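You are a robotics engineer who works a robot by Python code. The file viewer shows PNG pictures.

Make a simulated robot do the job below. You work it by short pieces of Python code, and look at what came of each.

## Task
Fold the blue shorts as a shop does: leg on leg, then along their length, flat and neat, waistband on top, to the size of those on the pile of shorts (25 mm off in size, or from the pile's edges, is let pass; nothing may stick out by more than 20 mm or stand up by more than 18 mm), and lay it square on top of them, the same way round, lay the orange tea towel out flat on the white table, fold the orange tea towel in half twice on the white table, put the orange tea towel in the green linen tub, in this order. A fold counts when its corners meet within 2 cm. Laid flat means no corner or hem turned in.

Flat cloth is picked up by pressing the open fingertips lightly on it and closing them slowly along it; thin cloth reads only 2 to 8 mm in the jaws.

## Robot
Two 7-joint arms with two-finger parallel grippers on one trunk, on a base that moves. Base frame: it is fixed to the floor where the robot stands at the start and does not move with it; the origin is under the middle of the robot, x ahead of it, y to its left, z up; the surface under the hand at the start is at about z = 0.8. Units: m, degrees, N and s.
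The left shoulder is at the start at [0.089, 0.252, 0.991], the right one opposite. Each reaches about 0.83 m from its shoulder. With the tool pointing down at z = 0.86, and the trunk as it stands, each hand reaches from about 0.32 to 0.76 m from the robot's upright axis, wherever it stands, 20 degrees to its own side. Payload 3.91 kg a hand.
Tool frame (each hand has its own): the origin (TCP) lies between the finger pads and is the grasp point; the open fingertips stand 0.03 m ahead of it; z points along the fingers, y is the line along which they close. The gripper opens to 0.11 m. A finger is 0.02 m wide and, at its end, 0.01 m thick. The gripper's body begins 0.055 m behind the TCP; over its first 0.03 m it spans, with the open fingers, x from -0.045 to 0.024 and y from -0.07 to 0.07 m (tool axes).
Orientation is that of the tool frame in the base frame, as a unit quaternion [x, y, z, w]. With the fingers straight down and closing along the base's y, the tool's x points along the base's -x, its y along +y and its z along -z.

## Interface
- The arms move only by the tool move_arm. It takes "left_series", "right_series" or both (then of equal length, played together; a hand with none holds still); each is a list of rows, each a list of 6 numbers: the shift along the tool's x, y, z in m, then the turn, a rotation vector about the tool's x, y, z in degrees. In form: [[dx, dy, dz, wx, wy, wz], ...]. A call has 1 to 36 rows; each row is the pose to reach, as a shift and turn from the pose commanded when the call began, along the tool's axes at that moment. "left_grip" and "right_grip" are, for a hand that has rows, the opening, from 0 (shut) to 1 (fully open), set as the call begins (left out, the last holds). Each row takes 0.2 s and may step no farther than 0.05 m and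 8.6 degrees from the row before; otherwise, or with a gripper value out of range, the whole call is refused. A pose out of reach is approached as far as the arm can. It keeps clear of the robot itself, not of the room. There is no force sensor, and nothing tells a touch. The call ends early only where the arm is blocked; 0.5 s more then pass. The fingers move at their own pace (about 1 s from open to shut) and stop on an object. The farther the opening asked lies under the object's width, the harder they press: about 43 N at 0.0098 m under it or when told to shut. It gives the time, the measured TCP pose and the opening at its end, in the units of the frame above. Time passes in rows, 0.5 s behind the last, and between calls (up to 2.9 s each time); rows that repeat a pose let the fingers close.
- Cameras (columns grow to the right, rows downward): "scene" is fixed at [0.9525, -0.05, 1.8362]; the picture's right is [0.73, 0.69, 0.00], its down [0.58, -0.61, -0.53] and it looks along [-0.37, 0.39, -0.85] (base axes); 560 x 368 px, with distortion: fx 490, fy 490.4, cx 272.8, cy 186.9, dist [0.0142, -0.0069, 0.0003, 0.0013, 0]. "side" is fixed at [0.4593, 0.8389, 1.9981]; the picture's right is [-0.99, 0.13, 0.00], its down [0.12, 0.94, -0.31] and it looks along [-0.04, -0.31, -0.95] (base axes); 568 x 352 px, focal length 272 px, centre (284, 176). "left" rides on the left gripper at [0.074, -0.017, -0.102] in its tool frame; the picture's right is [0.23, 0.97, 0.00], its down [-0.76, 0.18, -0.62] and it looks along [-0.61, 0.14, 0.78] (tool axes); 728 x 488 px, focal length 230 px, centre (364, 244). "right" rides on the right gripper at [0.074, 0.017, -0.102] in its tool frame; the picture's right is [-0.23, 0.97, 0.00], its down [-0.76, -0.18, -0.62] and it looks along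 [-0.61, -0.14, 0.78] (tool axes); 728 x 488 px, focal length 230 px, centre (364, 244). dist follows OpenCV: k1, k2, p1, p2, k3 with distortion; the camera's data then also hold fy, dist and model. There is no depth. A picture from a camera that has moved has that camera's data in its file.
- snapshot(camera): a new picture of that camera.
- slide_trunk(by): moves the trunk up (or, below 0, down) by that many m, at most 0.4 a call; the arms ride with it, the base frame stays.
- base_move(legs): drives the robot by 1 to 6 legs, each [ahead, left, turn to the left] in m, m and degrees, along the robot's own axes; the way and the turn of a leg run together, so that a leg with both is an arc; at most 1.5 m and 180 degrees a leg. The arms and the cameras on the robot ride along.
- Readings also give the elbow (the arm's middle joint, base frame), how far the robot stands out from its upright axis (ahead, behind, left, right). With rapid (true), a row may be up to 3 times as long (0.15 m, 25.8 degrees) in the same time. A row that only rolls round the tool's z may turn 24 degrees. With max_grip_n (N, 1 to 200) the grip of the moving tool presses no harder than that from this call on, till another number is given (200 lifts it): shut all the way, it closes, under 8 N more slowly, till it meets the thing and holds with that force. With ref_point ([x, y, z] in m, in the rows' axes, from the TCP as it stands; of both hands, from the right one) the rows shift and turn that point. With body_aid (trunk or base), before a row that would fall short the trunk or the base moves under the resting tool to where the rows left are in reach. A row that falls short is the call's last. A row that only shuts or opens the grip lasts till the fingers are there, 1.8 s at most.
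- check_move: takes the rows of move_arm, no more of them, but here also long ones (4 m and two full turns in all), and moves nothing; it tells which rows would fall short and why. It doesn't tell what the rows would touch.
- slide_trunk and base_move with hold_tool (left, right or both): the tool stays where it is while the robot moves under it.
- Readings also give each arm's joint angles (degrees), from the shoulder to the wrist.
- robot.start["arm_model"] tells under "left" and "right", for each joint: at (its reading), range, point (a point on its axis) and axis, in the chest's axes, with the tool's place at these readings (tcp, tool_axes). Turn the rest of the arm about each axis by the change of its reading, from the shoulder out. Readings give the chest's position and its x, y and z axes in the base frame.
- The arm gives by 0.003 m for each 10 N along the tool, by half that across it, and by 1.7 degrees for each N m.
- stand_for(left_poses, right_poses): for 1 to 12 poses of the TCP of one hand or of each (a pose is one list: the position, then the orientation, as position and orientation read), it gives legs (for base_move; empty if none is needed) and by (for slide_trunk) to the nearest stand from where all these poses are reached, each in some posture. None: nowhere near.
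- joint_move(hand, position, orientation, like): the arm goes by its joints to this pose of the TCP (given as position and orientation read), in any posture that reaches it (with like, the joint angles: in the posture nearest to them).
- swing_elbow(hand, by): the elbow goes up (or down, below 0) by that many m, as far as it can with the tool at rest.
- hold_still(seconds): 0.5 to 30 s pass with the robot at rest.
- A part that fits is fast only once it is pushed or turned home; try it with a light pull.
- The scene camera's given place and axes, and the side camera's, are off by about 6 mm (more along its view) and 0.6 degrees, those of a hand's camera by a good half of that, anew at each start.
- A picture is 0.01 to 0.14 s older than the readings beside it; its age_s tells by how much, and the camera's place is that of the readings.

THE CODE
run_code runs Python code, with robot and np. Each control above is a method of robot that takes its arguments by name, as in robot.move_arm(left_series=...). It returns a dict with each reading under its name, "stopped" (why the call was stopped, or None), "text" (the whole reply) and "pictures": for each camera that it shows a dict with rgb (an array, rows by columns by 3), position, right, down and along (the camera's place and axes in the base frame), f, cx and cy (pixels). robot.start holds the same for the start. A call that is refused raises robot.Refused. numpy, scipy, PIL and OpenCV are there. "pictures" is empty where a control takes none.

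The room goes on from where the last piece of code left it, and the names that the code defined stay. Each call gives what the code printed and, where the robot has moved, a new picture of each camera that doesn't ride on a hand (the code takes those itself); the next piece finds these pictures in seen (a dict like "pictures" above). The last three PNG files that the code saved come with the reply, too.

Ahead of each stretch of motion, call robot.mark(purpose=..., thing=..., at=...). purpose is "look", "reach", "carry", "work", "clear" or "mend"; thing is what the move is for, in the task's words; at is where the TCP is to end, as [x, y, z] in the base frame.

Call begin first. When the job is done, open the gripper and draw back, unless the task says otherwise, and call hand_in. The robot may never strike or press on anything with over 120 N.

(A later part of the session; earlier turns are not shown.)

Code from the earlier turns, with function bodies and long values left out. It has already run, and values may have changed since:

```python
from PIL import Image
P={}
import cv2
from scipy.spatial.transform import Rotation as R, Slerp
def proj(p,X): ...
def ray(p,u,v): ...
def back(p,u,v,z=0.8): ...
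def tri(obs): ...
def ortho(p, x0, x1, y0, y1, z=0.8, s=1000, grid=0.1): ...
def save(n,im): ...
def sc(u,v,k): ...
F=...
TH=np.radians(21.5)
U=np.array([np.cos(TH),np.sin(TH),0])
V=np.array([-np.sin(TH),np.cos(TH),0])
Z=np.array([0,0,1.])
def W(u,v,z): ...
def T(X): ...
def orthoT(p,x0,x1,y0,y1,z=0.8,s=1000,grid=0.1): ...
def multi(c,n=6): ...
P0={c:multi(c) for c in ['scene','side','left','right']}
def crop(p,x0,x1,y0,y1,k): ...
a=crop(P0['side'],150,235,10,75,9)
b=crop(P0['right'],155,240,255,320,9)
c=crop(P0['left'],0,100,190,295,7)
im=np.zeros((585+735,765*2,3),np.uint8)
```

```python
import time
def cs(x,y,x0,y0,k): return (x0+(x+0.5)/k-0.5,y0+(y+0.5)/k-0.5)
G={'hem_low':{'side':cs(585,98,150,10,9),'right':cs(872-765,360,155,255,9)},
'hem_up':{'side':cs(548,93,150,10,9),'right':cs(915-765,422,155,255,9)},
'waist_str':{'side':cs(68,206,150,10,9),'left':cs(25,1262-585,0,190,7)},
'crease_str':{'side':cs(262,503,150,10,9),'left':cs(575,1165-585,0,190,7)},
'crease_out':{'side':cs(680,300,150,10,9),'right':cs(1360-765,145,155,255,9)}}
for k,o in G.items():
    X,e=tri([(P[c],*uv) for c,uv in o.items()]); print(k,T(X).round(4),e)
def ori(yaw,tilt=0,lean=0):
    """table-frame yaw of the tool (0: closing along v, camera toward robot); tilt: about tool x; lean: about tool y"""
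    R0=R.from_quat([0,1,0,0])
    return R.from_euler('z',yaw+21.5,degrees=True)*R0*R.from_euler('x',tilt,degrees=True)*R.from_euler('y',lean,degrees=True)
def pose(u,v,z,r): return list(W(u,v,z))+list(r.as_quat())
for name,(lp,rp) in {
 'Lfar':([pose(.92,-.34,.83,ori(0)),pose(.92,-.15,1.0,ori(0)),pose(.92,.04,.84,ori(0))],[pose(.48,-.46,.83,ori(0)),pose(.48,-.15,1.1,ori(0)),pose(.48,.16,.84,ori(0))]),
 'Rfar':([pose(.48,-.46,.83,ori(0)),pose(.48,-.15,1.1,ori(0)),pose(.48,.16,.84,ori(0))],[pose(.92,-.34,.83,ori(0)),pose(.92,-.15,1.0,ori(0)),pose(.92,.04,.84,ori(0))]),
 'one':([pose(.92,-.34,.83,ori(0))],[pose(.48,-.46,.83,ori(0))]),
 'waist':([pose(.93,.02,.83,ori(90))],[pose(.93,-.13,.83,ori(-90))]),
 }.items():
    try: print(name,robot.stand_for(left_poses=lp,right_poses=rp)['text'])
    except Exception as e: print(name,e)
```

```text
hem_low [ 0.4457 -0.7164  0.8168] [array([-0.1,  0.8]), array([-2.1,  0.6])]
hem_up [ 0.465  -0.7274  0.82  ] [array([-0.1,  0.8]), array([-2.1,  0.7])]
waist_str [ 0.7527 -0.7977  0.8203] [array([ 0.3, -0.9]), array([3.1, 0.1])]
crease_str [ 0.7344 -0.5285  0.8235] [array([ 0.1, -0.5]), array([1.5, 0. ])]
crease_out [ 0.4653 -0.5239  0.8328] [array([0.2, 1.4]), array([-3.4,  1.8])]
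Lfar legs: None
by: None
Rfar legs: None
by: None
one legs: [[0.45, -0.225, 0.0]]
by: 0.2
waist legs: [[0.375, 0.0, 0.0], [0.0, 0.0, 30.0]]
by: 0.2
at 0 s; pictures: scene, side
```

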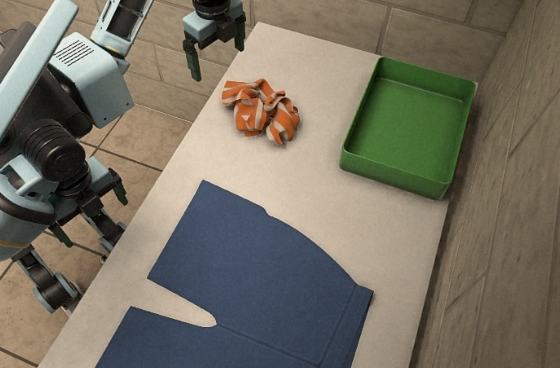

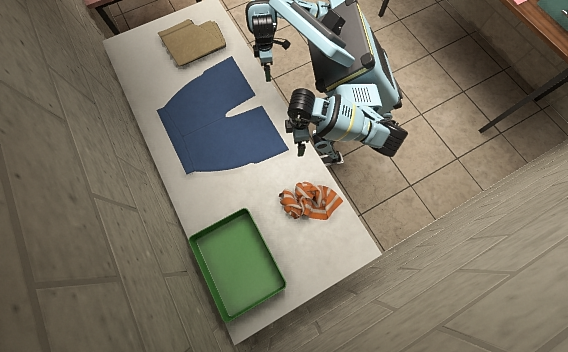

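```python
AM=robot.start['arm_model']
def fk_chest(h,q):
    m=AM[h]; Rm=np.eye(3); t=np.zeros(3); pts=[];axs=[]
    for i in range(7):
        a=np.array(m['axis'][i]);a=a/np.linalg.norm(a);p=np.array(m['point'][i])
        pts.append(Rm@p+t);axs.append(Rm@a)
        Ri=R.from_rotvec(a*np.radians(q[i]-m['at'][i])).as_matrix()
        t=t+Rm@(p-Ri@p); Rm=Rm@Ri
    return Rm@np.array(m['tcp'])+t, Rm@np.array(m['tool_axes']).T, np.array(pts),np.array(axs)
cp=np.array(robot.start['chest position']);cR=np.array(robot.start['chest axes']).T
for h in ['left','right']:
    p,Rm,pts,axs=fk_chest(h,AM[h]['at']); print(h,cp+cR@p,(cR@Rm).round(2)); print((cp+pts@cR.T).round(3))
    p,Rm,pts,axs=fk_chest(h,np.zeros(7)); print(p.round(3),Rm.round(2)); print(pts.round(3)); print(axs.round(2))
save('a.png',crop(P0['side'],230,430,0,180,6))
save('b.png',crop(P0['scene'],0,200,0,368,4))
r=robot.check_move(left_series=[[-0.3,-0.3,0.3,0,0,0],[-0.4,-0.3,0.3,0,0,0],[-0.45,-0.3,0.3,0,0,0],[-0.5,-0.3,0.3,0,0,0]])
print(r['text'])
```

```text
left [0.35645692 0.4215     1.15312476] [[-1.    0.01 -0.  ]
 [ 0.01  1.    0.  ]
 [ 0.    0.   -1.  ]]
[[0.09  0.182 0.991]
 [0.09  0.252 0.991]
 [0.08  0.328 1.056]
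 [0.085 0.498 1.218]
 [0.172 0.488 1.272]
 [0.357 0.421 1.343]
 [0.357 0.422 1.288]]
[ 0.02   0.252 -0.83 ] [[-1.  0.  0.]
 [ 0.  1.  0.]
 [-0.  0. -1.]]
[[ 0.02   0.182  0.   ]
 [ 0.02   0.252  0.   ]
 [ 0.02   0.252 -0.1  ]
 [ 0.05   0.252 -0.333]
 [ 0.02   0.252 -0.431]
 [ 0.02   0.252 -0.64 ]
 [ 0.02   0.252 -0.695]]
[[ 0. -1.  0.]
 [ 1.  0.  0.]
 [-0.  0.  1.]
 [-0. -1. -0.]
 [-0. -0.  1.]
 [-0. -1. -0.]
 [-0. -0.  1.]]
right [0.42882004 0.0398     1.07100844] [[-1. -0.  0.]
 [-0.  1.  0.]
 [-0.  0. -1.]]
[[ 0.09  -0.182  0.991]
 [ 0.09  -0.252  0.991]
 [ 0.183 -0.255  1.027]
 [ 0.397 -0.234  1.121]
 [ 0.426 -0.15   1.172]
 [ 0.429  0.039  1.261]
 [ 0.429  0.04   1.206]]
[ 0.02  -0.252 -0.83 ] [[-1.  0.  0.]
 [ 0.  1.  0.]
 [-0.  0. -1.]]
[[ 0.02  -0.182  0.   ]
 [ 0.02  -0.252  0.   ]
 [ 0.02  -0.252 -0.1  ]
 [ 0.05  -0.252 -0.333]
 [ 0.02  -0.252 -0.431]
 [ 0.02  -0.252 -0.64 ]
 [ 0.02  -0.252 -0.695]]
[[ 0. -1.  0.]
 [-1.  0.  0.]
 [ 0.  0. -1.]
 [-0. -1. -0.]
 [ 0.  0. -1.]
 [ 0. -1. -0.]
 [ 0.  0. -1.]]
left hand would fall short: row 1, 2, 3, 4 (row 1: joint 2 at its end (1 is at the shoulder); short by 0.119 m and 0.0 degrees; no clear posture reaches the last pose from here; it does with the base 0.2 m ahead and 0.0 to the left; with body_aid the robot looks for a place from which the rows are in reach)
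at 0 s; pictures: scene, side, a.png, b.png
```

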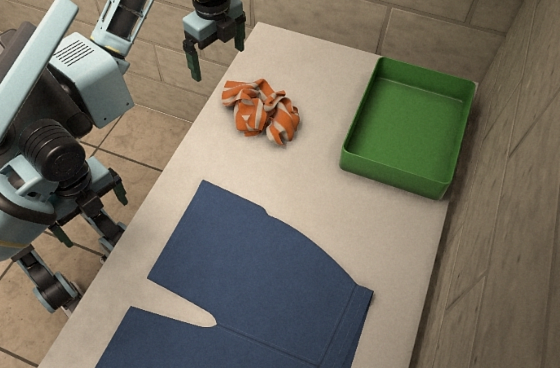

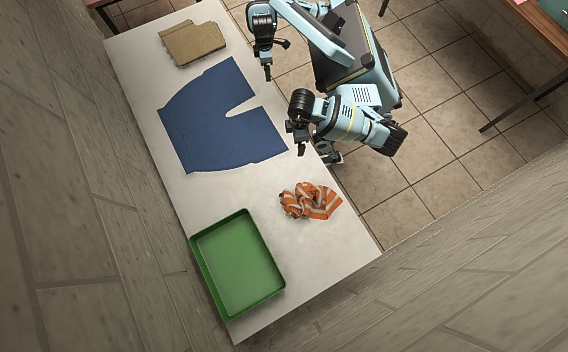

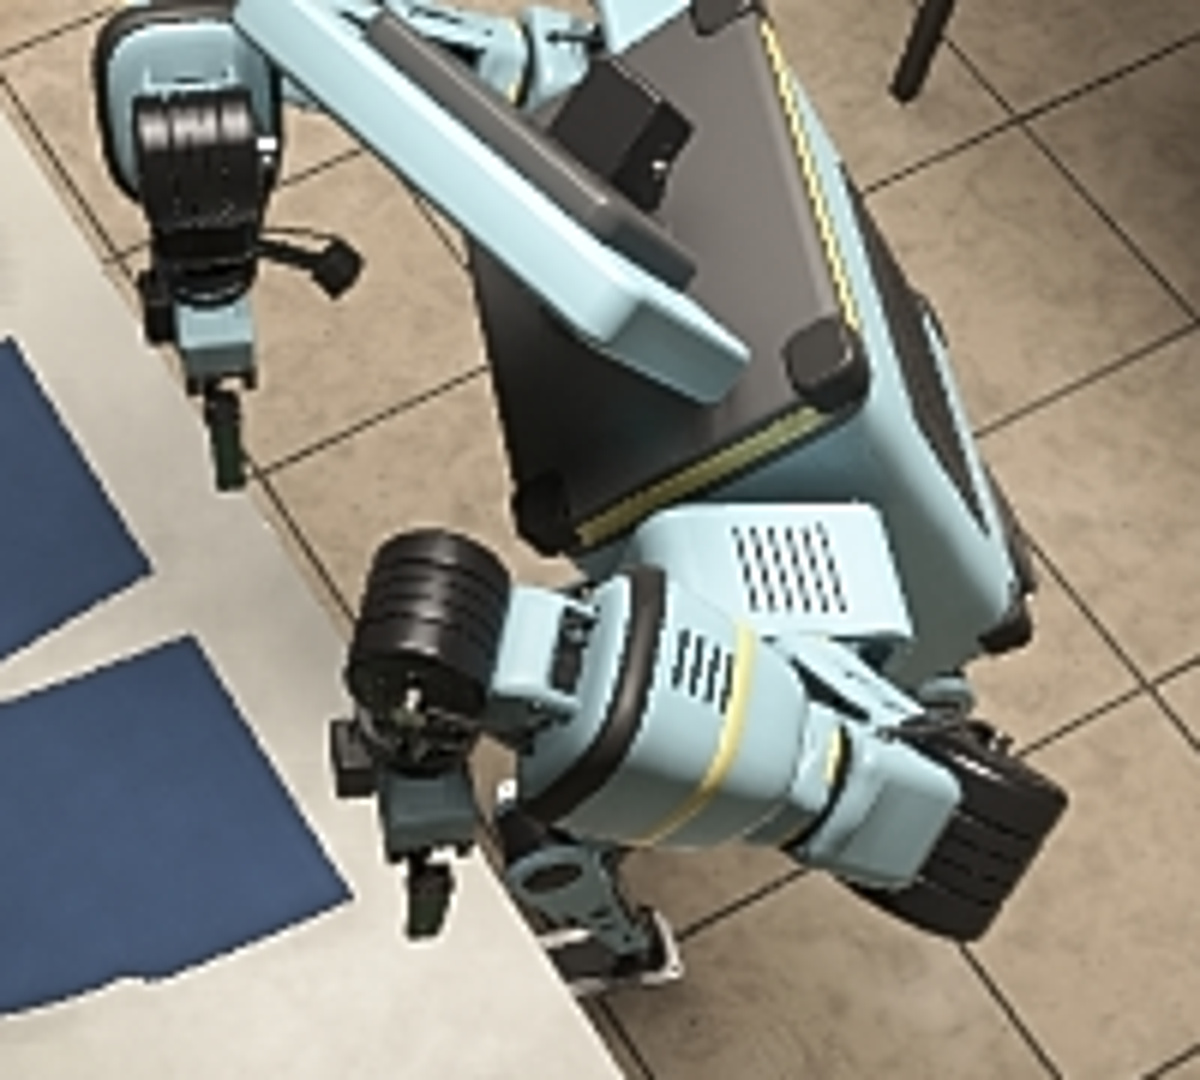

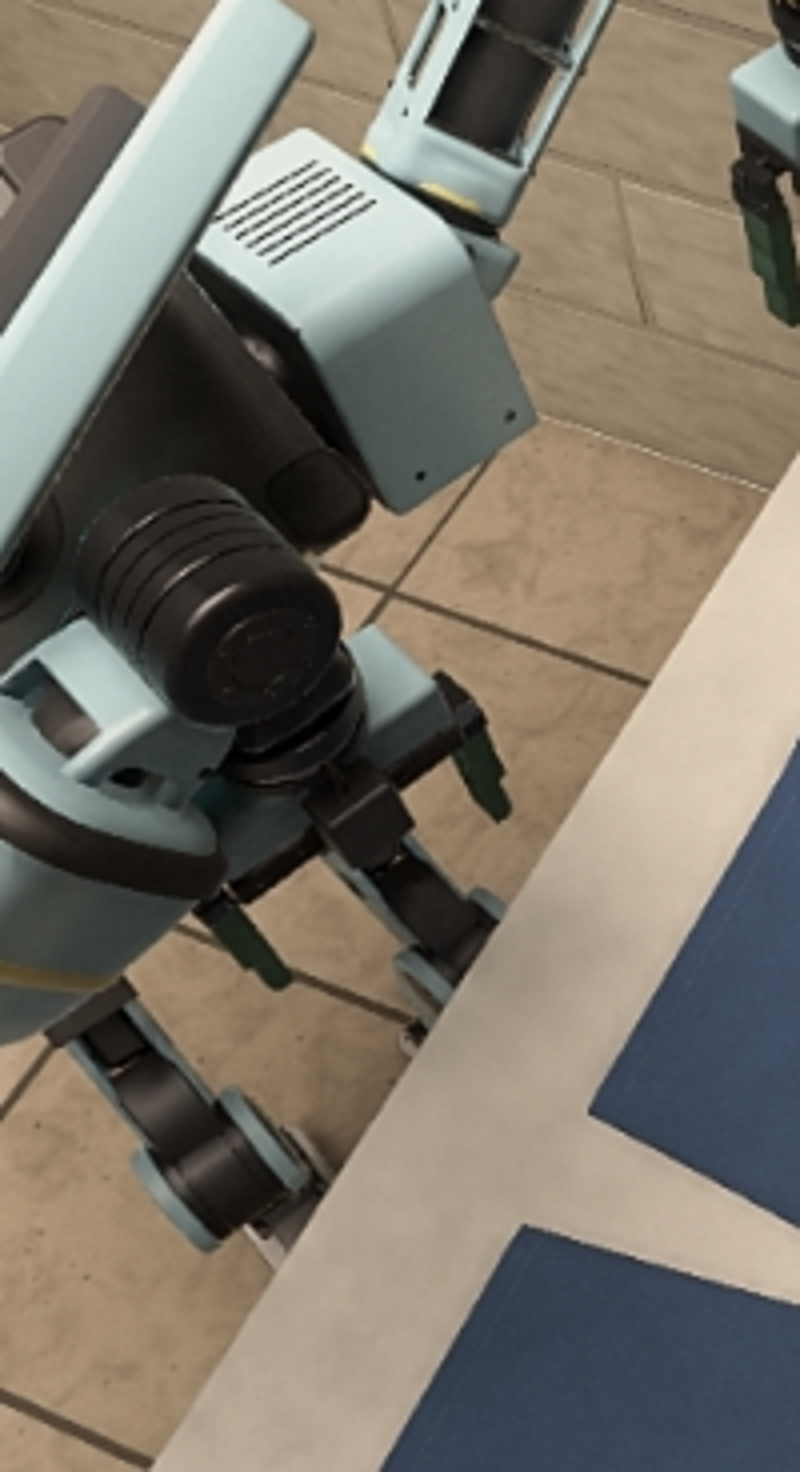

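```python
X,e=tri([(P0['side'],*cs(545,520,230,0,6)),(P0['scene'],*cs(320,500,0,0,4))]);print(X,e,cR.T@(X-cp))
def backy(p,u,v,y):
    o,d=ray(p,u,v); return o+d*(y-o[1])/d[1]
for n,uv in {'fl':(530,545),'bl':(855,385),'bbl':(1015,640)}.items():
    for y in [0.15,0.17]:
        X=backy(P0['side'],*cs(*uv,230,0,6),y); print(n,y,X.round(3),(cR.T@(X-cp)).round(3))
X,e=tri([(P0['side'],*cs(520,850,230,0,6)),(P0['scene'],*cs(450,950,0,0,4))]);print('knee',X,e)
for uv in [(190,1200),(450,950)]:
  for y in [-0.1,0.1]: print(uv,y,backy(P0['scene'],*cs(*uv,0,0,4),y).round(3))
# probing of the trunk's travel by stand_for (nothing moves)
R0=R.from_quat([0,1,0,0])
for x,z in [(0.70,0.83),(0.72,0.83),(0.74,0.83),(0.76,0.83),(0.78,.83),(0.7,0.6),(0.74,0.6),(0.78,0.6),(0.66,1.1),(0.7,1.1),(0.74,1.1),(0.2,0.83),(0.25,0.83),(0.3,0.83)]:
    r=robot.stand_for(left_poses=[[x,0.252,z,0,1,0,0]]); print(x,z,r['legs'],r['by'])
```

```text
[0.21159009 0.15054002 1.03460285] [array([ 0.8, -0.9]), array([2.2, 1. ])] [0.09274012 0.15034002 0.10708081]
fl 0.15 [0.221 0.15  1.001] [0.121 0.15  0.085]
fl 0.17 [0.228 0.17  1.03 ] [0.109 0.17  0.113]
bl 0.15 [0.025 0.15  1.134] [-0.117  0.15   0.077]
bl 0.17 [0.037 0.17  1.159] [-0.121  0.17   0.105]
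bbl 0.15 [-0.224  0.15   0.786] [-0.112  0.15  -0.351]
bbl 0.17 [-0.205  0.17   0.822] [-0.117  0.17  -0.311]
knee [0.13999972 0.11484286 0.44624335] [array([ 3. , -3.3]), array([8.8, 2.4])]
(190, 1200) -0.1 [ 0.554 -0.1    1.154]
(190, 1200) 0.1 [2.149 0.1   3.883]
(450, 950) -0.1 [ 1.23  -0.1    2.296]
(450, 950) 0.1 [0.119 0.1   0.455]
0.7 0.83 [[0.15, 0.0, 0.0]] 0.0
0.72 0.83 [[0.15, 0.0, 0.0]] 0.0
0.74 0.83 [[0.15, 0.0, 0.0]] 0.0
0.76 0.83 [[0.15, 0.0, 0.0]] 0.0
0.78 0.83 [[0.225, 0.0, 0.0]] 0.0
0.7 0.6 [[0.15, 0.0, 0.0]] 0.0
0.74 0.6 [[0.15, -0.075, 0.0]] -0.1
0.78 0.6 [[0.225, 0.0, 0.0]] 0.0
0.66 1.1 [[0.15, 0.0, 0.0]] 0.0
0.7 1.1 [[0.225, 0.0, 0.0]] 0.0
0.74 1.1 [[0.225, 0.0, 0.0]] 0.1
0.2 0.83 [[-0.15, 0.0, 0.0]] 0.0
0.25 0.83 [] -0.2
0.3 0.83 [[-0.075, 0.0, 0.0]] 0.0
at 0 s; pictures: scene, side
```

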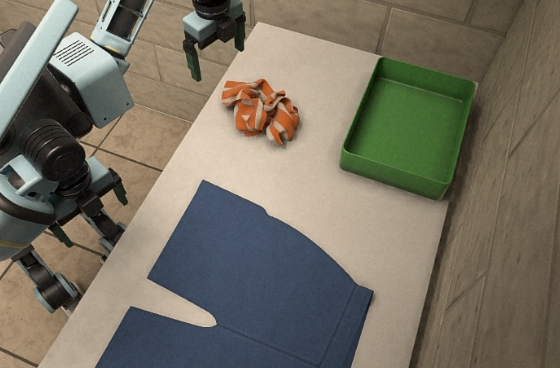

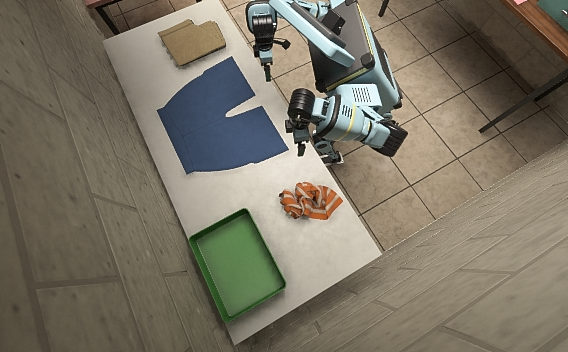

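```python
for uv in [(600,345),(655,285),(745,352),(710,400)]:
    print(uv,[ (cR.T@(backy(P0['side'],*cs(*uv,230,0,6),y)-cp)).round(3) for y in [0.12,0.15,0.18]])
X,e=tri([(P0['side'],*cs(600,345,230,0,6)),(P0['scene'],*cs(312,40,0,0,4))]);print(X,e,cR.T@(X-cp))
X,e=tri([(P0['side'],*cs(655,285,230,0,6)),(P0['scene'],*cs(250,-5,0,0,4))]);print(X,e,cR.T@(X-cp))
S=robot.start
def cur(h,S): return np.array(S[h+'_position']),R.from_quat(S[h+'_orientation'])
def rows_from(p0,r0,poses):
    return [list(r0.inv().apply(np.array(p)-p0))+list(np.degrees((r0.inv()*r).as_rotvec())) for p,r in poses]
def emul(poses,base,S):
    # poses (world) seen from the would-be base (u,v,heading in table frame) -> same relative to the present base
    bx,by,bh=S['robot x, y, heading']
    Rb=R.from_euler('z',base[2]+21.5,degrees=True);pb=W(base[0],base[1],0)
    Rc=R.from_euler('z',bh,degrees=True);pc=np.array([bx,by,0])
    return [(pc+Rc.apply(Rb.inv().apply(p-pb)),Rc*Rb.inv()*r) for p,r in poses]
def chk(L,Rr,S):
    kw={}
    if L: kw['left_series']=rows_from(*cur('left',S),L)
    if Rr: kw['right_series']=rows_from(*cur('right',S),Rr)
    return robot.check_move(**kw)
def oriT(tilt=0,lean=0,yaw=0):
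    # yaw about z, then lean about the closing axis (fingers toward tool -x = ahead for +), tilt about the horizontal axis (fingers toward -closing axis (right) for +)
    return R.from_euler('z',yaw+21.5,degrees=True)*R.from_euler('x',-tilt,degrees=True)*R.from_euler('y',-lean,degrees=True)*R.from_quat([0,1,0,0])
print(T(oriT(30,0).apply([0,0,1])),T(oriT(0,30).apply([0,0,1])))
t=time.time()
b=(0.16,-0.1,-35)
L=[(W(.905,-.335,.93),oriT(0,25)),(W(.905,-.335,.83),oriT(0,25))];Rr=[(W(.485,-.455,.93),oriT()),(W(.485,-.455,.83),oriT())]
r=chk(emul(L,b,S),emul(Rr,b,S),S);print({k:v for k,v in r.items() if k!='pictures'},time.time()-t)
```

```text
(600, 345) [array([0.001, 0.12 , 0.196]), array([-0.01 ,  0.15 ,  0.231]), array([-0.022,  0.18 ,  0.266])]
(655, 285) [array([-0.047,  0.12 ,  0.218]), array([-0.057,  0.15 ,  0.252]), array([-0.066,  0.18 ,  0.286])]
(745, 352) [array([-0.066,  0.12 ,  0.121]), array([-0.075,  0.15 ,  0.159]), array([-0.083,  0.18 ,  0.197])]
(710, 400) [array([-0.03 ,  0.12 ,  0.095]), array([-0.04 ,  0.15 ,  0.134]), array([-0.05 ,  0.18 ,  0.173])]
[0.23114098 0.22960296 1.28897156] [array([ 0.2, -0.2]), array([0.4, 0.3])] [-0.04176726  0.22940296  0.32385615]
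[0.20629116 0.21763417 1.30869979] [array([-1. ,  1.4]), array([-2.7, -1.7])] [-0.07347153  0.21743417  0.32509161]
[-3.78110602e-18 -5.00000000e-01 -8.66025404e-01] [ 5.00000000e-01 -3.62956457e-18 -8.66025404e-01]
{'stopped': None, 'text': 'left hand would fall short: row 1, 2 (row 1: joint 2 at its end (1 is at the shoulder); short by 0.091 m and 8.0 degrees; another posture of the arm reaches the last pose; with body_aid the robot looks for a place from which the rows are in reach)', 'left hand would fall short': 'row 1, 2 (row 1: joint 2 at its end (1 is at the shoulder); short by 0.091 m and 8.0 degrees; another posture of the arm reaches the last pose; with body_aid the robot looks for a place from which the rows are in reach)'} 0.41657567024230957
at 0 s; pictures: scene, side
```

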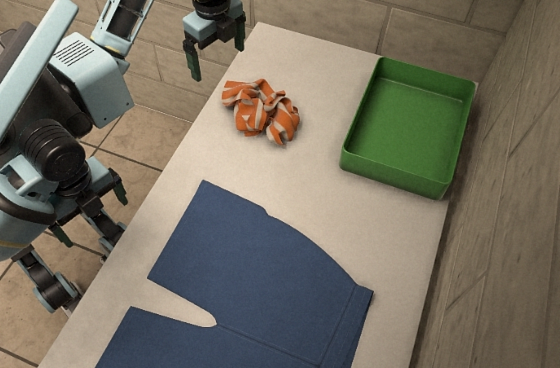

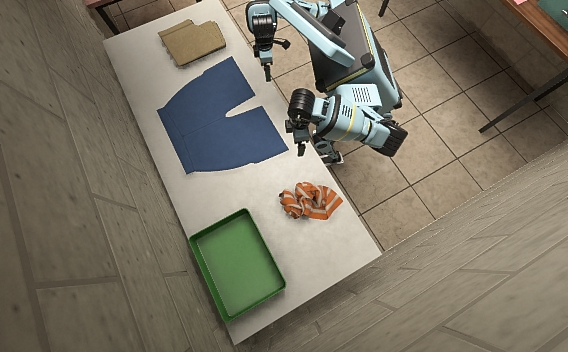

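```python
def Rx(a): return R.from_rotvec([a,0,0]).as_matrix()
def Ry(a): return R.from_rotvec([0,a,0]).as_matrix()
LIM=np.array(AM['left']['range'])
TOOL0=np.diag([-1.,1,-1])
def rot(ax,a):
    a=np.asarray(a,float);c=np.cos(a);s=np.sin(a);o=np.ones_like(a);z=np.zeros_like(a)
    M={'x':[[o,z,z],[z,c,-s],[z,s,c]],'y':[[c,z,s],[z,o,z],[-s,z,c]],'z':[[c,-s,z],[s,c,z],[z,z,o]]}[ax]
    return np.moveaxis(np.array(M),[0,1],[-2,-1])
MIR=np.diag([1.,-1,1])
E0=np.array([.03,0,-.333]);F0=np.array([-.03,0,-.307])
_q4=np.radians(np.linspace(11,144,400));_d=np.linalg.norm(E0+rot('y',-_q4)@F0,axis=1)
def ik_all(h,pc,Rc,n=72):
    """pc,Rc: TCP pose in chest axes. returns q (N,7), elbow (N,3), wrist (chest axes), margin(N)"""
    if h=='right': pc=MIR@pc; Rc=MIR@Rc@MIR
    Sh=np.array([.02,.252,0]); w=pc-0.19*Rc[:,2]-Sh; d=np.linalg.norm(w)
    if d>_d[0] or d<_d[-1]: return None
    q4=np.interp(-d,-_d,_q4); w0=E0+rot('y',-q4)@F0
    a=w0/d;b=w/d;v=np.cross(a,b)
    Ra=R.from_rotvec(v/np.linalg.norm(v)*np.arccos(np.clip(a@b,-1,1)))
    sw=np.linspace(-np.pi,np.pi,n,endpoint=False)
    Rs=(R.from_rotvec(sw[:,None]*b)*Ra)
    e=Rs.as_euler('YXZ'); q1=-e[:,0];q2=e[:,1];q3=e[:,2]
    Rf=Rs.as_matrix()@rot('y',-q4)
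    Rw=np.transpose(Rf,(0,2,1))@Rc@TOOL0.T
    g=R.from_matrix(Rw).as_euler('ZYZ'); q5=g[:,0];q6=-g[:,1];q7=g[:,2]
    out=[]
    for A in [(q1,q2,q3),(q1+np.pi,np.pi-q2,q3+np.pi)]:
        for B in [(q5,q6,q7),(q5+np.pi,-q6,q7+np.pi)]:
            out.append(np.stack([*A,np.full(n,q4),*B],1))
    q=np.degrees(np.concatenate(out)); q=(q+180)%360-180
    el=np.tile(Sh+Rs.apply(E0),(4,1)); wr=Sh+w
    m=np.minimum(q-LIM[:,0],LIM[:,1]-q).min(1)
    if h=='right': el=el@MIR; wr=MIR@wr
    return q,el,wr,m
def chest_of(base,cpl=(0.0735,1.003),bow=36.2):
    Rb=R.from_euler('z',base[2]+21.5,degrees=True)
    return W(base[0],base[1],0)+Rb.apply([cpl[0],0,cpl[1]]),(Rb*R.from_euler('y',bow,degrees=True)).as_matrix()
for h in ['left','right']:
    p,r=cur(h,S); q,el,wr,m=ik_all(h,cR.T@(p-cp),cR.T@r.as_matrix(),360)
    i=np.abs(q-AM[h]['at']).sum(1).argmin(); print(q[i].round(1),AM[h]['at'],cp+cR@el[i])
def boxd(P,lo,hi): return np.linalg.norm(np.maximum(0,np.maximum(lo-P,P-hi)),axis=-1)
def spheres(h,pc,Rc,el,wr):
    Sh=np.array([.02,.252*(1 if h=='left' else -1),0]);N=len(el)
    pts=[Sh+(el-Sh)*t for t in (0.45,0.72,1)]+[el+(wr-el)*t for t in (0.25,0.5,0.75,1)]
    rad=[.05,.05,.06,.06,.065,.06,.05]
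    for o,r in [((0,0,-.13),.045),((-.01,.04,-.075),.04),((-.01,-.04,-.075),.04),((.074,0,-.11),.025),((0,0,0),.03)]:
        pts.append(np.tile(pc+Rc@np.array(o),(N,1)));rad.append(r)
    return np.stack(pts,1),np.array(rad)
def options(h,p,r,ch,n=48,zt=0.8):
    c,Rch=ch; pc=Rch.T@(p-c);Rc=Rch.T@r.as_matrix()
    o=ik_all(h,pc,Rc,n)
    if o is None: return None
    q,el,wr,m=o; k=m>0
    if not k.any(): return None
    q,el,m=q[k],el[k],m[k]
    sp,rad=spheres(h,pc,Rc,el,wr)
    dch=(boxd(sp,np.array([-.12,-.17,-.45]),np.array([.12,.17,.11]))-rad)[:,1:].min(1)
    dh=(boxd(sp,np.array([-.1,-.22,.11]),np.array([0,.22,.33]))-rad).min(1)
    spw=c+sp@Rch.T
    dt=(spw[:,:7,2]-rad[:7]-zt+np.maximum(0,0.352-spw[:,:7]@U-rad[:7])*3).min(1)
    return dict(q=q,m=m,sp=spw,rad=rad,clear=np.minimum(np.minimum(dch,dh),dt),el=c+el@Rch.T,d=np.linalg.norm(wr-np.array([.02,.252*(1 if h=='left' else -1),0])))
def pair(Lp,Rp,ch,n=36,full=False):
    a=options('left',*Lp,ch,n);b=options('right',*Rp,ch,n)
    if a is None or b is None: return -1 if not full else None
    sa=np.minimum(np.minimum(a['m']/300,a['clear']),(0.645-a['d'])*2);sb=np.minimum(np.minimum(b['m']/300,b['clear']),(0.645-b['d'])*2)
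    D=np.linalg.norm(a['sp'][:,None,:,None]-b['sp'][None,:,None,:],axis=-1)-a['rad'][:,None]-b['rad'][None,:]
    s=np.minimum(np.minimum(sa[:,None],sb[None,:]),D.min((2,3)))
    if full:
        i,j=np.unravel_index(s.argmax(),s.shape); return s.max(),a['q'][i].round(),b['q'][j].round(),T(a['el'][i]).round(2),T(b['el'][j]).round(2)
    return s.max()
def umin(hd,mar=0.04): 
    a=np.radians(abs(hd)); return 0.352-mar-(0.073*np.cos(a)+0.17*np.sin(a))
import itertools
t=time.time()
for name,(lp,rp,tilt) in {'start':((.905,-.335,.83),(.485,-.455,.83),0),'end':((.905,.04,.835),(.485,.16,.835),45)}.items():
    res=[]
    for hd in [0,-15,-30,-45]:
        for du in [0,.05]:
            for v0 in np.arange(-.5,.7,.05):
                for ll,lr in [(0,0),(20,0),(35,0),(20,-20),(35,-20)]:
                    b=(umin(hd)-du,v0,hd)
                    res.append((pair((W(*lp),oriT(tilt,ll)),(W(*rp),oriT(tilt,lr)),chest_of(b)),np.round(b,2),ll,lr))
    res.sort(key=lambda x:-x[0]); print(name)
    for x in res[:14]: print(x)
print(time.time()-t)
```

```text
[  44.4  130.6   21.7   96.1  136.7 -109.9   19.6] [44.43, 130.57, 21.76, 96.04, 136.64, -110.01, 19.57] [0.08495856 0.49771755 1.21809093]
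[147.3   1.8 -66.9  82.2 -70.3 114.8 -91. ] [147.12, 1.68, -66.63, 82.16, -70.55, 115.03, -91.02] [ 0.39671827 -0.23453618  1.12228775]
start
(np.float64(0.09407759221543859), array([  0.11,  -0.2 , -30.  ]), 35, 0)
(np.float64(0.09304972090928608), array([  0.11,  -0.15, -30.  ]), 35, 0)
(np.float64(0.09208903494796995), array([  0.14,  -0.05, -45.  ]), 35, 0)
(np.float64(0.09020646545790802), array([  0.15,  -0.25, -15.  ]), 35, -20)
(np.float64(0.08684241177202238), array([  0.16,  -0.1 , -30.  ]), 35, 0)
(np.float64(0.08520746531451863), array([  0.14,  -0.1 , -45.  ]), 20, 0)
(np.float64(0.08520746531451863), array([  0.14,  -0.1 , -45.  ]), 35, 0)
(np.float64(0.08368301621304568), array([  0.15,  -0.3 , -15.  ]), 20, -20)
(np.float64(0.08368301621304568), array([  0.15,  -0.3 , -15.  ]), 35, -20)
(np.float64(0.08349591253918208), array([  0.14,  -0.15, -45.  ]), 20, 0)
(np.float64(0.08349591253918208), array([  0.14,  -0.15, -45.  ]), 35, 0)
(np.float64(0.08276254385784061), array([  0.16,  -0.2 , -30.  ]), 20, -20)
(np.float64(0.08276254385784061), array([  0.16,  -0.2 , -30.  ]), 35, -20)
(np.float64(0.08271398632119427), array([  0.11,  -0.25, -30.  ]), 20, 0)
end
(np.float64(0.04209006340551891), array([  0.2,   0.3, -15. ]), 20, -20)
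(np.float64(0.04209006340551891), array([  0.2,   0.3, -15. ]), 35, -20)
(np.float64(0.0414085401532871), array([  0.14,   0.5 , -45.  ]), 35, 0)
(np.float64(0.03942648252728345), array([  0.15,   0.3 , -15.  ]), 35, 0)
(np.float64(0.03910471027250349), array([  0.2 ,   0.35, -15.  ]), 35, -20)
(np.float64(0.03792402194666923), array([  0.16,   0.4 , -30.  ]), 20, 0)
(np.float64(0.03792402194666923), array([  0.16,   0.4 , -30.  ]), 35, 0)
(np.float64(0.032298132076207936), array([  0.16,   0.4 , -30.  ]), 20, -20)
(np.float64(0.032298132076207936), array([  0.16,   0.4 , -30.  ]), 35, -20)
(np.float64(0.03085290939760938), array([  0.2 ,   0.25, -15.  ]), 20, -20)
(np.float64(0.03085290939760938), array([  0.2 ,   0.25, -15.  ]), 35, -20)
(np.float64(0.030789062608279495), array([  0.14,   0.45, -45.  ]), 20, 0)
(np.float64(0.030789062608279495), array([  0.14,   0.45, -45.  ]), 35, 0)
(np.float64(0.028839326431519794), array([  0.16,   0.35, -30.  ]), 20, 0)
3.970642566680908
at 0 s; pictures: none, as the robot has not moved
```

```python
for cpl,bow in [((0.0735,1.003),36.2),((0.055,1.103),25)]:
  print('trunk',cpl)
  res=[]
  for hd in [-15,-22,-30,-38,-45]:
    for du in [0,.03,0.06]:
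        for v0 in np.arange(-.2,.2,.03):
          for ll,lr in [(25,0),(25,-15),(35,0)]:
            b=(umin(hd)-du,v0,hd);b2=(b[0],v0+0.34,hd)
            s1=pair((W(.905,-.335,.83),oriT(0,ll)),(W(.485,-.455,.83),oriT(0,lr)),chest_of(b,cpl,bow))
            s2=pair((W(.905,.04,.835),oriT(45,ll)),(W(.485,.16,.835),oriT(45,lr)),chest_of(b2,cpl,bow))
            s3=pair((W(.905,-.32,.91),oriT(15,ll)),(W(.485,-.33,1.02),oriT(15,lr)),chest_of(b,cpl,bow))
            s4=pair((W(.905,.03,.89),oriT(35,ll)),(W(.485,.09,0.99),oriT(35,lr)),chest_of(b2,cpl,bow))
            res.append((round(min(s1,s2,s3,s4),3),np.round([s1,s3,s4,s2],3),np.round(b,2),ll,lr))
  res.sort(key=lambda x:-x[0])
  for x in res[:10]: print(x)
```

```text
trunk (0.0735, 1.003)
(np.float64(0.007), array([0.027, 0.015, 0.014, 0.007]), array([  0.18,  -0.08, -22.  ]), 35, 0)
(np.float64(0.004), array([0.007, 0.04 , 0.013, 0.004]), array([ 1.4e-01,  4.0e-02, -4.5e+01]), 35, 0)
(np.float64(0.003), array([0.027, 0.022, 0.003, 0.008]), array([  0.2 ,  -0.14, -15.  ]), 25, -15)
(np.float64(0.002), array([0.035, 0.03 , 0.008, 0.002]), array([  0.16,  -0.05, -30.  ]), 35, 0)
(np.float64(0.001), array([0.015, 0.021, 0.009, 0.001]), array([  0.2 ,  -0.11, -15.  ]), 35, 0)
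(np.float64(0.0), array([0.026, 0.024, 0.002, 0.   ]), array([  0.17,  -0.14, -15.  ]), 35, 0)
(np.float64(-0.005), array([ 0.01 ,  0.019,  0.005, -0.005]), array([  0.2 ,  -0.14, -15.  ]), 25, 0)
(np.float64(-0.005), array([ 0.01 ,  0.019,  0.005, -0.005]), array([  0.2 ,  -0.14, -15.  ]), 35, 0)
(-1, array([ 0.008,  0.013, -0.004, -1.   ]), array([  0.2,  -0.2, -15. ]), 25, 0)
(-1, array([ 0.04 ,  0.029,  0.001, -1.   ]), array([  0.2,  -0.2, -15. ]), 25, -15)
trunk (0.055, 1.103)
(-1, array([ 0.024,  0.006, -0.001, -1.   ]), array([  0.2,  -0.2, -15. ]), 25, 0)
(-1, array([ 0.057,  0.027,  0.018, -1.   ]), array([  0.2,  -0.2, -15. ]), 25, -15)
(-1, array([ 0.024,  0.006, -0.001, -1.   ]), array([  0.2,  -0.2, -15. ]), 35, 0)
(-1, array([ 0.022,  0.013,  0.006, -1.   ]), array([  0.2 ,  -0.17, -15.  ]), 25, 0)
(-1, array([ 0.022,  0.035,  0.025, -1.   ]), array([  0.2 ,  -0.17, -15.  ]), 25, -15)
(-1, array([ 0.024,  0.013,  0.006, -1.   ]), array([  0.2 ,  -0.17, -15.  ]), 35, 0)
(-1, array([-1.   ,  0.02 ,  0.013, -1.   ]), array([  0.2 ,  -0.14, -15.  ]), 25, 0)
(-1, array([-1.   ,  0.043,  0.032,  0.002]), array([  0.2 ,  -0.14, -15.  ]), 25, -15)
(-1, array([ 0.022,  0.02 ,  0.013, -1.   ]), array([  0.2 ,  -0.14, -15.  ]), 35, 0)
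(-1, array([-1.   ,  0.027,  0.02 ,  0.011]), array([  0.2 ,  -0.11, -15.  ]), 25, 0)
at 0 s; pictures: none, as the robot has not moved
```

```python
from scipy.optimize import differential_evolution, minimize
VC=-0.152
def bxf(b):  return W(b[0],b[1],0),R.from_euler('z',b[2]+21.5,degrees=True)
def ride(ps,b0,b1):
    p0,R0_=bxf(b0);p1,R1=bxf(b1);D=R1*R0_.inv()
    return (p1+D.apply(ps[0]-p0),D*ps[1])
uL,uR=.91,.495
def plan(x,verbose=False):
    v0,h0,d0,v1,h1,v2,h2,d2,ll,lr,t1,vR,lle,lre=x
    b0=(umin(h0)-d0,v0,h0)
    # ride from b0 with rotation h1-h0, symmetrical for the left hand
    dh=np.radians(h1-h0); half=v1
    hl=np.sqrt(max(.185**2-half**2,1e-4))
    hr=np.sqrt(max(.295**2-(vR-VC)**2,1e-4)); hr=min(hr,hl+0.115)
    L1=(W(uL,VC-half,.83+hl),oriT(t1,ll,-np.degrees(dh)/2));R1=(W(uR,vR,.83+hr),oriT(t1,lr,-np.degrees(dh)/2))
    D=R.from_euler('z',dh); p0,_=bxf(b0)
    p1=W(uL,VC+half,.83+hl)-D.apply(L1[0]-p0); b1=(*T(p1)[:2],h1)
    L2=ride(L1,b0,b1);R2=ride(R1,b0,b1)
    b2=(umin(h2)-d2,v2,h2)
    s=[pair((W(uL,-.335,.83),oriT(0,ll)),(W(uR,-.452,.83),oriT(0,lr)),chest_of(b0)),pair(L1,R1,chest_of(b0)),pair(L2,R2,chest_of(b2)),
       pair((W(uL,.04,.84),oriT(45,lle)),(W(uR,.16,.84),oriT(45,lre)),chest_of(b2))]
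    r2=T(R2[0]); rad=np.hypot(r2[1]-VC,r2[2]-.83)
    pen=max(0,b1[0]-umin(h1))+max(0,rad-.295)+max(0,0.24-hr)+0.0003*ll
    if verbose: print(np.round(b0,3),np.round(b1,3),np.round(b2,3),np.round(s,3),T(L1[0]).round(3),T(R1[0]).round(3),T(L2[0]).round(3),r2.round(3),np.round(x,2))
    return -min(s)+pen
t=time.time()
res=differential_evolution(plan,[(-.25,.1),(-45,-10),(0,.05),(.08,.16),(-45,-15),(.25,.55),(-48,-12),(0,.05),(15,35),(-20,10),(0,40),(-.36,-.25),(15,40),(-20,10)],maxiter=45,popsize=6,seed=1,polish=False,tol=0)
plan(res.x,True);print(res.fun,time.time()-t)
```

```text
[  0.167  -0.044 -16.988] [  0.179   0.251 -19.503] [  0.172   0.476 -13.127] [-1 -1 -1 -1] [ 0.91  -0.283  0.961] [ 0.495 -0.272  1.076] [ 0.91  -0.021  0.961] [0.496 0.008 1.076] [ -0.04 -16.99   0.03   0.13 -19.5    0.48 -13.13   0.03  15.   -14.2
   5.81  -0.27  28.37 -14.14]
1.0045000002452764 36.16568088531494
at 0 s; pictures: none, as the robot has not moved
```

```python
def options(h,p,r,ch,n=48,zt=0.8):
    c,Rch=ch; pc=Rch.T@(p-c);Rc=Rch.T@r.as_matrix()
    Sh=np.array([.02,.252*(1 if h=='left' else -1),0]); w=pc-0.19*Rc[:,2]-Sh; d=np.linalg.norm(w)
    pc2=pc+w/d*(np.clip(d,_d[-1]+1e-4,_d[0]-1e-4)-d)
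    q,el,wr,m=ik_all(h,pc2,Rc,n); m=np.minimum(m,(d-_d[-1])*300)
    k=m>min(0,m.max()-5)
    q,el,m=q[k],el[k],m[k]
    sp,rad=spheres(h,pc,Rc,el,wr)
    dch=(boxd(sp,np.array([-.12,-.17,-.45]),np.array([.12,.17,.11]))-rad)[:,1:].min(1)
    dh=(boxd(sp,np.array([-.1,-.22,.11]),np.array([0,.22,.33]))-rad).min(1)
    spw=c+sp@Rch.T
    dt=(spw[:,:7,2]-rad[:7]-zt+np.maximum(0,0.352-spw[:,:7]@U-rad[:7])*3).min(1)
    return dict(q=q,m=m,sp=spw,rad=rad,clear=np.minimum(np.minimum(dch,dh),dt),el=c+el@Rch.T,d=d)
for seed in [1,2]:
    res=differential_evolution(plan,[(-.25,.1),(-45,-10),(0,.05),(.08,.16),(-45,-15),(.25,.55),(-48,-12),(0,.05),(15,35),(-20,10),(0,40),(-.36,-.25),(15,40),(-20,10)],maxiter=50,popsize=5,seed=seed,polish=False,tol=0)
    plan(res.x,True);print(res.fun)
```

```text
[ 1.4500e-01 -3.5000e-02 -3.9042e+01] [  0.11    0.066 -26.986] [  0.148   0.347 -35.863] [0.008 0.009 0.015 0.011] [ 0.91  -0.285  0.958] [ 0.495 -0.327  1.068] [ 0.91  -0.019  0.958] [ 0.513 -0.146  1.068] [-4.000e-02 -3.904e+01  0.000e+00  1.300e-01 -2.699e+01  3.500e-01
 -3.586e+01  1.000e-02  2.149e+01  9.550e+00  3.461e+01 -3.300e-01
  2.253e+01  2.700e-01]
0.0005920689145977147
[ 1.2600e-01 -3.7000e-02 -4.2058e+01] [  0.093   0.089 -31.516] [  0.168   0.274 -22.528] [0.032 0.014 0.022 0.013] [ 0.91  -0.289  0.955] [ 0.495 -0.319  1.07 ] [ 0.91  -0.015  0.955] [ 0.508 -0.122  1.07 ] [-4.000e-02 -4.206e+01  2.000e-02  1.400e-01 -3.152e+01  2.700e-01
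 -2.253e+01  1.000e-02  2.672e+01  8.930e+00  2.984e+01 -3.200e-01
  3.429e+01 -5.830e+00]
-0.00431951292186903
at 0 s; pictures: none, as the robot has not moved
```

```python
def plan2(x,verbose=False):
    v0,h0,d0,half,v2,h2,d2,ll,lr,t1,vR,lle,lre,uM,lrm,dride=x
    b0=(umin(h0)-d0,v0,h0)
    hl=np.sqrt(max(.185**2-half**2,1e-4)); hr=0.235
    L1=(W(uL,VC-half,.83+hl),oriT(t1,ll));R1=(W(uM,vR,.83+hr),oriT(t1,lrm))
    b1=(b0[0],v0+2*half,h0)
    L2=ride(L1,b0,b1);R2=ride(R1,b0,b1)
    b2=(umin(h2)-d2,v2,h2)
    s=[pair((W(uL,-.335,.83),oriT(0,ll)),(W(uR,-.452,.83),oriT(0,lr)),chest_of(b0)),pair(L1,R1,chest_of(b0)),pair(L2,R2,chest_of(b2)),
       pair((W(uL,.04,.84),oriT(45,lle)),(W(uR,.16,.84),oriT(45,lre)),chest_of(b2))]
    r2=T(R2[0]); rad=max(np.hypot(r2[1]-VC,hr),np.hypot(vR-VC,hr))
    pen=max(0,rad-.295)+0.0002*ll+max(0,np.linalg.norm(L1[0]-R1[0])-.435)
    if verbose: print(np.round(b0,3),np.round(b1,3),np.round(b2,3),np.round(s,3),T(L1[0]).round(3),T(R1[0]).round(3),T(L2[0]).round(3),r2.round(3),np.round(x,2))
    return -min(s)+pen
np.set_printoptions(suppress=True,linewidth=200)
for seed in [1,2]:
    res=differential_evolution(plan2,[(-.25,.1),(-45,-10),(0,.05),(.08,.16),(.2,.55),(-48,-8),(0,.05),(15,35),(-20,10),(0,40),(-.36,-.25),(15,40),(-20,10),(.5,.57),(-30,10),(0,1)],maxiter=55,popsize=4,seed=seed,polish=False,tol=0)
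    plan2(res.x,True);print(res.fun)
```

```text
[  0.165  -0.179 -20.92 ] [  0.165   0.128 -20.92 ] [  0.199   0.214 -12.925] [0.069 0.03  0.021 0.021] [ 0.91  -0.305  0.933] [ 0.54  -0.309  1.065] [0.91  0.001 0.933] [ 0.54  -0.002  1.065] [ -0.18 -20.92   0.02   0.15   0.21 -12.93   0.    33.91  -6.25   4.94  -0.31  18.71 -18.26   0.54   5.77   0.51]
-0.013908639708223189
[  0.148  -0.158 -23.033] [  0.148   0.16  -23.033] [  0.161   0.326 -30.015] [0.072 0.019 0.021 0.019] [ 0.91  -0.311  0.924] [ 0.524 -0.302  1.065] [0.91  0.007 0.924] [0.524 0.017 1.065] [ -0.16 -23.03   0.03   0.16   0.33 -30.01   0.    31.85 -13.14  17.89  -0.3   30.19   5.27   0.52   9.97   0.65]
-0.012996583400117013
at 0 s; pictures: none, as the robot has not moved
```

```python
def ev(hd,du,v0,v2,ll,lle,lre,show=False):
    u0=umin(hd)-du
    st=[((u0,v0,hd),(W(.91,-.335,.93),oriT(0,ll)),(W(.495,-.452,.93),oriT(0,0))),
        ((u0,v0,hd),(W(.91,-.335,.83),oriT(0,ll)),(W(.495,-.452,.83),oriT(0,0))),
        ((u0,v0,hd),(W(.91,-.32,.92),oriT(10,ll)),(W(.50,-.41,.98),oriT(10,0))),
        ((u0,v0+.33,hd),(W(.91,.035,.86),oriT(45,lle)),(W(.55,-.09,1.07),oriT(15,0))),
        ((u0,v2,hd),(W(.91,.035,.86),oriT(45,lle)),(W(.55,-.09,1.07),oriT(15,0))),
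        ((u0,v2,hd),(W(.91,.035,.86),oriT(45,lle)),(W(.51,.05,1.03),oriT(20,lre))),
        ((u0,v2,hd),(W(.91,.035,.85),oriT(45,lle)),(W(.50,.13,.93),oriT(35,lre))),
        ((u0,v2,hd),(W(.91,.04,.84),oriT(45,lle)),(W(.495,.16,.84),oriT(45,lre)))]
    if show:
        for b,L,Rr in st: print(np.round(b,3),pair(L,Rr,chest_of(b),72,True))
    return [pair(L,Rr,chest_of(b)) for b,L,Rr in st]
res=[]
for hd in [-15,-21.5,-30,-38]:
    for du in [0,.02]:
        for v2 in [.28,.32,.36,.4,.44]:
            for lle,lre in [(25,0),(25,-10),(35,0),(35,-10),(25,-20)]:
                s=ev(hd,du,-.2 if hd>-25 else -.13,v2,25,lle,lre); res.append((round(min(s),3),hd,du,v2,lle,lre,np.round(s,3)))
res.sort(key=lambda x:-x[0])
for x in res[:12]: print(x)
x=res[0]; ev(x[1],x[2],-.2 if x[1]>-25 else -.13,x[3],25,x[4],x[5],True)
```

```text
(np.float64(0.02), -30, 0, 0.4, 25, 0, array([0.069, 0.089, 0.041, 0.02 , 0.021, 0.02 , 0.029, 0.038]))
(np.float64(0.02), -30, 0, 0.4, 35, 0, array([0.069, 0.089, 0.041, 0.02 , 0.021, 0.02 , 0.029, 0.038]))
(np.float64(0.017), -30, 0.02, 0.36, 25, 0, array([0.044, 0.064, 0.047, 0.017, 0.025, 0.017, 0.03 , 0.03 ]))
(np.float64(0.017), -30, 0.02, 0.36, 35, 0, array([0.044, 0.064, 0.047, 0.017, 0.025, 0.017, 0.03 , 0.03 ]))
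(np.float64(0.017), -30, 0.02, 0.4, 35, 0, array([0.044, 0.064, 0.047, 0.017, 0.017, 0.026, 0.027, 0.04 ]))
(np.float64(0.017), -30, 0.02, 0.4, 35, -10, array([0.044, 0.064, 0.047, 0.017, 0.017, 0.017, 0.03 , 0.034]))
(np.float64(0.016), -38, 0.02, 0.4, 25, 0, array([0.066, 0.092, 0.046, 0.016, 0.029, 0.026, 0.032, 0.028]))
(np.float64(0.016), -38, 0.02, 0.4, 35, 0, array([0.066, 0.092, 0.046, 0.016, 0.029, 0.026, 0.032, 0.028]))
(np.float64(0.016), -38, 0.02, 0.44, 35, 0, array([0.066, 0.092, 0.046, 0.016, 0.034, 0.031, 0.032, 0.042]))
(np.float64(0.016), -38, 0.02, 0.44, 35, -10, array([0.066, 0.092, 0.046, 0.016, 0.034, 0.022, 0.023, 0.026]))
(np.float64(0.015), -30, 0, 0.36, 25, 0, array([0.069, 0.089, 0.041, 0.02 , 0.016, 0.015, 0.027, 0.032]))
(np.float64(0.015), -30, 0, 0.36, 35, 0, array([0.069, 0.089, 0.041, 0.02 , 0.016, 0.015, 0.027, 0.032]))
[  0.164  -0.13  -30.   ] (np.float64(0.06885470054307878), array([131.,  14., -76.,  49.,  61., -93.,  61.]), array([ 145.,   33.,  -89.,  113.,  -71.,   94., -130.]), array([ 0.68, -0.08,  1.03]), array([ 0.28, -0.67,  1.09]))
[  0.164  -0.13  -30.   ] (np.float64(0.08927342456821975), array([120.,  16., -73.,  54.,  53., -88.,  65.]), array([134.,  34., -94., 117.,  96., -87.,  53.]), array([ 0.68, -0.07,  0.96]), array([ 0.29, -0.68,  1.03]))
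[  0.164  -0.13  -30.   ] (np.float64(0.04609000012551822), array([ 114.,   14.,  -41.,   62.,   35., -101.,   57.]), array([ 153.,   22.,  -89.,  108.,  -68.,  101., -123.]), array([ 0.68, -0.06,  0.94]), array([ 0.31, -0.62,  1.14]))
[  0.164   0.2   -30.   ] (np.float64(0.0201127411887785), array([100.,  39., -50.,  86.,  59., -61.,  77.]), array([ 164.,   13.,  -93.,   86.,  115., -108.,   42.]), array([0.68, 0.41, 0.89]), array([ 0.32, -0.24,  1.19]))
[  0.164   0.4   -30.   ] (np.float64(0.020811149765989634), array([106., -17.,  11.,  40.,   1., -62.,  45.]), array([ 162.,   30., -100.,   77.,  103., -109.,   14.]), array([0.59, 0.34, 0.91]), array([ 0.26, -0.11,  1.16]))
[  0.164   0.4   -30.   ] (np.float64(0.02010460307589388), array([106., -17.,  11.,  40.,   1., -62.,  45.]), array([ 164.,   25.,  -98.,  102.,  111., -106.,   43.]), array([0.59, 0.34, 0.91]), array([ 0.28, -0.09,  1.18]))
[  0.164   0.4   -30.   ] (np.float64(0.03001652980415315), array([105., -13.,   1.,  40.,   8., -61.,  49.]), array([ 161.,    7., -105.,  112.,  106., -102.,   65.]), array([0.6 , 0.35, 0.9 ]), array([ 0.35, -0.01,  1.18]))
[  0.164   0.4   -30.   ] (np.float64(0.0376297339533085), array([105.,  -3., -28.,  42.,  31., -57.,  61.]), array([ 155.,   -7., -114.,  111.,  100., -100.,   78.]), array([0.63, 0.39, 0.9 ]), array([0.4 , 0.05, 1.14]))
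at 0 s; pictures: none, as the robot has not moved
```

```python
robot.mark(purpose='reach',thing='blue shorts',at=list(W(.91,-.335,.83)))
S=robot.slide_trunk(by=0.07); print(S['text'])
```

```text
time: 1.4
left_position: [0.357, 0.4213, 1.2228]
left_orientation: [0.004, 1.0, 0.0, 0.0]
left_grip_width: 0.11
left_joint angles: [36.6, 129.5, 26.5, 93.4, 135.0, -111.5, 20.4]
left_elbow: [0.0889, 0.4999, 1.2799]
right_position: [0.4294, 0.0399, 1.1399]
right_orientation: [-0.002, 1.0, 0.001, 0.0]
right_grip_width: 0.11
right_joint angles: [144.2, 1.3, -67.6, 79.1, -71.1, 115.1, -93.9]
right_elbow: [0.3829, -0.232, 1.1898]
trunk travel left (down, up): [-0.32, 0.194]
robot x, y, heading: [0.0001, 0.0005, 0.0]
stands out: [0.48, 0.31, 0.58, 0.32]
chest position: [0.0612, 0.0001, 1.0676]
chest axes: [[0.8427, 0.0, -0.5384], [0.0, 1.0, 0.0], [0.5384, 0.0, 0.8427]]
at 1 s; pictures: scene, side
```

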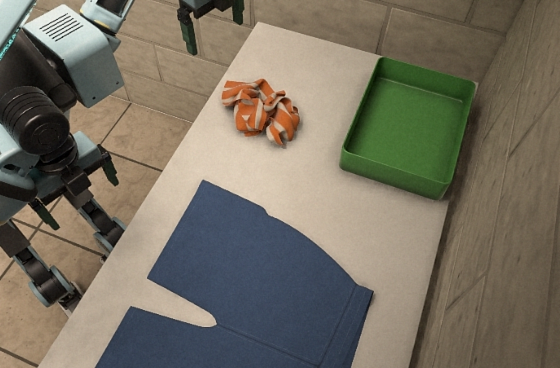

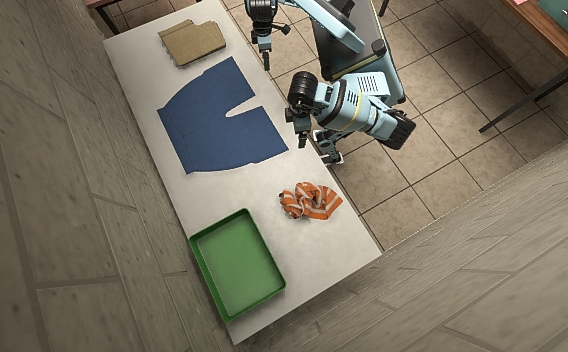

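```python
def chest_of(base,cpl=None,bow=None):
    cpl=cpl or CH[:2]; bow=bow or CH[2]
    Rb=R.from_euler('z',base[2]+21.5,degrees=True)
    return W(base[0],base[1],0)+Rb.apply([cpl[0],0,cpl[1]]),(Rb*R.from_euler('y',bow,degrees=True)).as_matrix()
CH=(0.0612,1.0676,32.6)
def umin(hd,mar=0.055):
    a=np.radians(abs(hd)); b=np.radians(CH[2]); xf=CH[0]+.12/np.cos(b)-(CH[1]-.8)*np.tan(b)
    return 0.352-mar-(xf*np.cos(a)+0.17*np.sin(a))
res=[]
for hd in [-15,-21.5,-30,-38]:
    for du in [0,.02]:
        for v2 in [.28,.32,.36,.4,.44]:
            for lle,lre in [(25,0),(25,-10),(35,0),(35,-10),(25,10)]:
                s=ev(hd,du,-.2 if hd>-25 else -.13,v2,25,lle,lre); res.append((round(min(s),3),hd,du,v2,lle,lre,np.round(s,3)))
res.sort(key=lambda x:-x[0])
for x in res[:12]: print(x)
x=res[0]; ev(x[1],x[2],-.2 if x[1]>-25 else -.13,x[3],25,x[4],x[5],True)
```

```text
(np.float64(0.036), -30, 0, 0.4, 25, 0, array([0.086, 0.083, 0.061, 0.036, 0.043, 0.037, 0.041, 0.039]))
(np.float64(0.036), -30, 0, 0.4, 35, 0, array([0.086, 0.083, 0.061, 0.036, 0.047, 0.037, 0.053, 0.039]))
(np.float64(0.036), -30, 0, 0.4, 25, 10, array([0.086, 0.083, 0.061, 0.036, 0.043, 0.043, 0.041, 0.042]))
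(np.float64(0.035), -38, 0, 0.44, 35, 0, array([0.092, 0.109, 0.065, 0.035, 0.055, 0.052, 0.051, 0.04 ]))
(np.float64(0.034), -30, 0.02, 0.4, 35, 0, array([0.069, 0.067, 0.067, 0.038, 0.037, 0.037, 0.034, 0.037]))
(np.float64(0.034), -38, 0, 0.44, 25, 0, array([0.092, 0.109, 0.065, 0.035, 0.036, 0.036, 0.034, 0.038]))
(np.float64(0.034), -38, 0, 0.44, 25, 10, array([0.092, 0.109, 0.065, 0.035, 0.036, 0.036, 0.034, 0.038]))
(np.float64(0.034), -38, 0.02, 0.4, 25, 10, array([0.091, 0.109, 0.061, 0.038, 0.057, 0.06 , 0.051, 0.034]))
(np.float64(0.032), -21.5, 0.02, 0.36, 35, 0, array([0.054, 0.051, 0.049, 0.032, 0.035, 0.036, 0.04 , 0.042]))
(np.float64(0.032), -30, 0, 0.4, 25, -10, array([0.086, 0.083, 0.061, 0.036, 0.043, 0.032, 0.041, 0.037]))
(np.float64(0.032), -30, 0, 0.4, 35, -10, array([0.086, 0.083, 0.061, 0.036, 0.047, 0.032, 0.042, 0.037]))
(np.float64(0.032), -30, 0.02, 0.4, 35, -10, array([0.069, 0.067, 0.067, 0.038, 0.037, 0.032, 0.034, 0.035]))
[  0.184  -0.13  -30.   ] (np.float64(0.08574993956537981), array([124.,  16., -82.,  55.,  63., -88.,  68.]), array([137.,  36., -95., 118., 102., -88.,  52.]), array([ 0.69, -0.06,  1.07]), array([ 0.28, -0.67,  1.13]))
[  0.184  -0.13  -30.   ] (np.float64(0.08318547536078957), array([102.,  11., -54.,  55.,  33., -90.,  61.]), array([120.,  36., -94., 119.,  86., -86.,  53.]), array([ 0.67, -0.07,  0.96]), array([ 0.29, -0.68,  1.04]))
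[  0.184  -0.13  -30.   ] (np.float64(0.0735845330901519), array([108.,  20., -56.,  67.,  45., -92.,  67.]), array([147.,  24., -96., 116., 107., -93.,  59.]), array([ 0.7 , -0.03,  0.99]), array([ 0.32, -0.63,  1.19]))
[  0.184   0.2   -30.   ] (np.float64(0.04270567103640171), array([ 88.,  37., -48.,  86.,  53., -56.,  77.]), array([ 157.,   17.,  -97.,   97.,  113., -101.,   47.]), array([0.68, 0.42, 0.92]), array([ 0.33, -0.25,  1.24]))
[  0.184   0.4   -30.   ] (np.float64(0.04318364283023679), array([ 97.,  -9., -14.,  39.,  19., -54.,  54.]), array([ 156.,   35., -105.,   88.,  102., -101.,   19.]), array([0.61, 0.37, 0.94]), array([ 0.26, -0.12,  1.21]))
[  0.184   0.4   -30.   ] (np.float64(0.04318364283023679), array([ 97.,  -9., -14.,  39.,  19., -54.,  54.]), array([ 155.,   28., -100.,  111.,  105., -101.,   49.]), array([0.61, 0.37, 0.94]), array([ 0.29, -0.1 ,  1.22]))
[  0.184   0.4   -30.   ] (np.float64(0.04061776135450823), array([ 96., -11.,  -9.,  38.,  16., -53.,  52.]), array([ 150.,    7., -109.,  117.,   98.,  -99.,   72.]), array([0.61, 0.37, 0.94]), array([ 0.38, -0.02,  1.2 ]))
[  0.184   0.4   -30.   ] (np.float64(0.04161960996685292), array([ 95.,  -8., -15.,  39.,  20., -52.,  54.]), array([ 142.,   -8., -119.,  112.,   93.,  -99.,   84.]), array([0.61, 0.38, 0.93]), array([0.43, 0.05, 1.15]))
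at 1 s; pictures: none, as the robot has not moved
```

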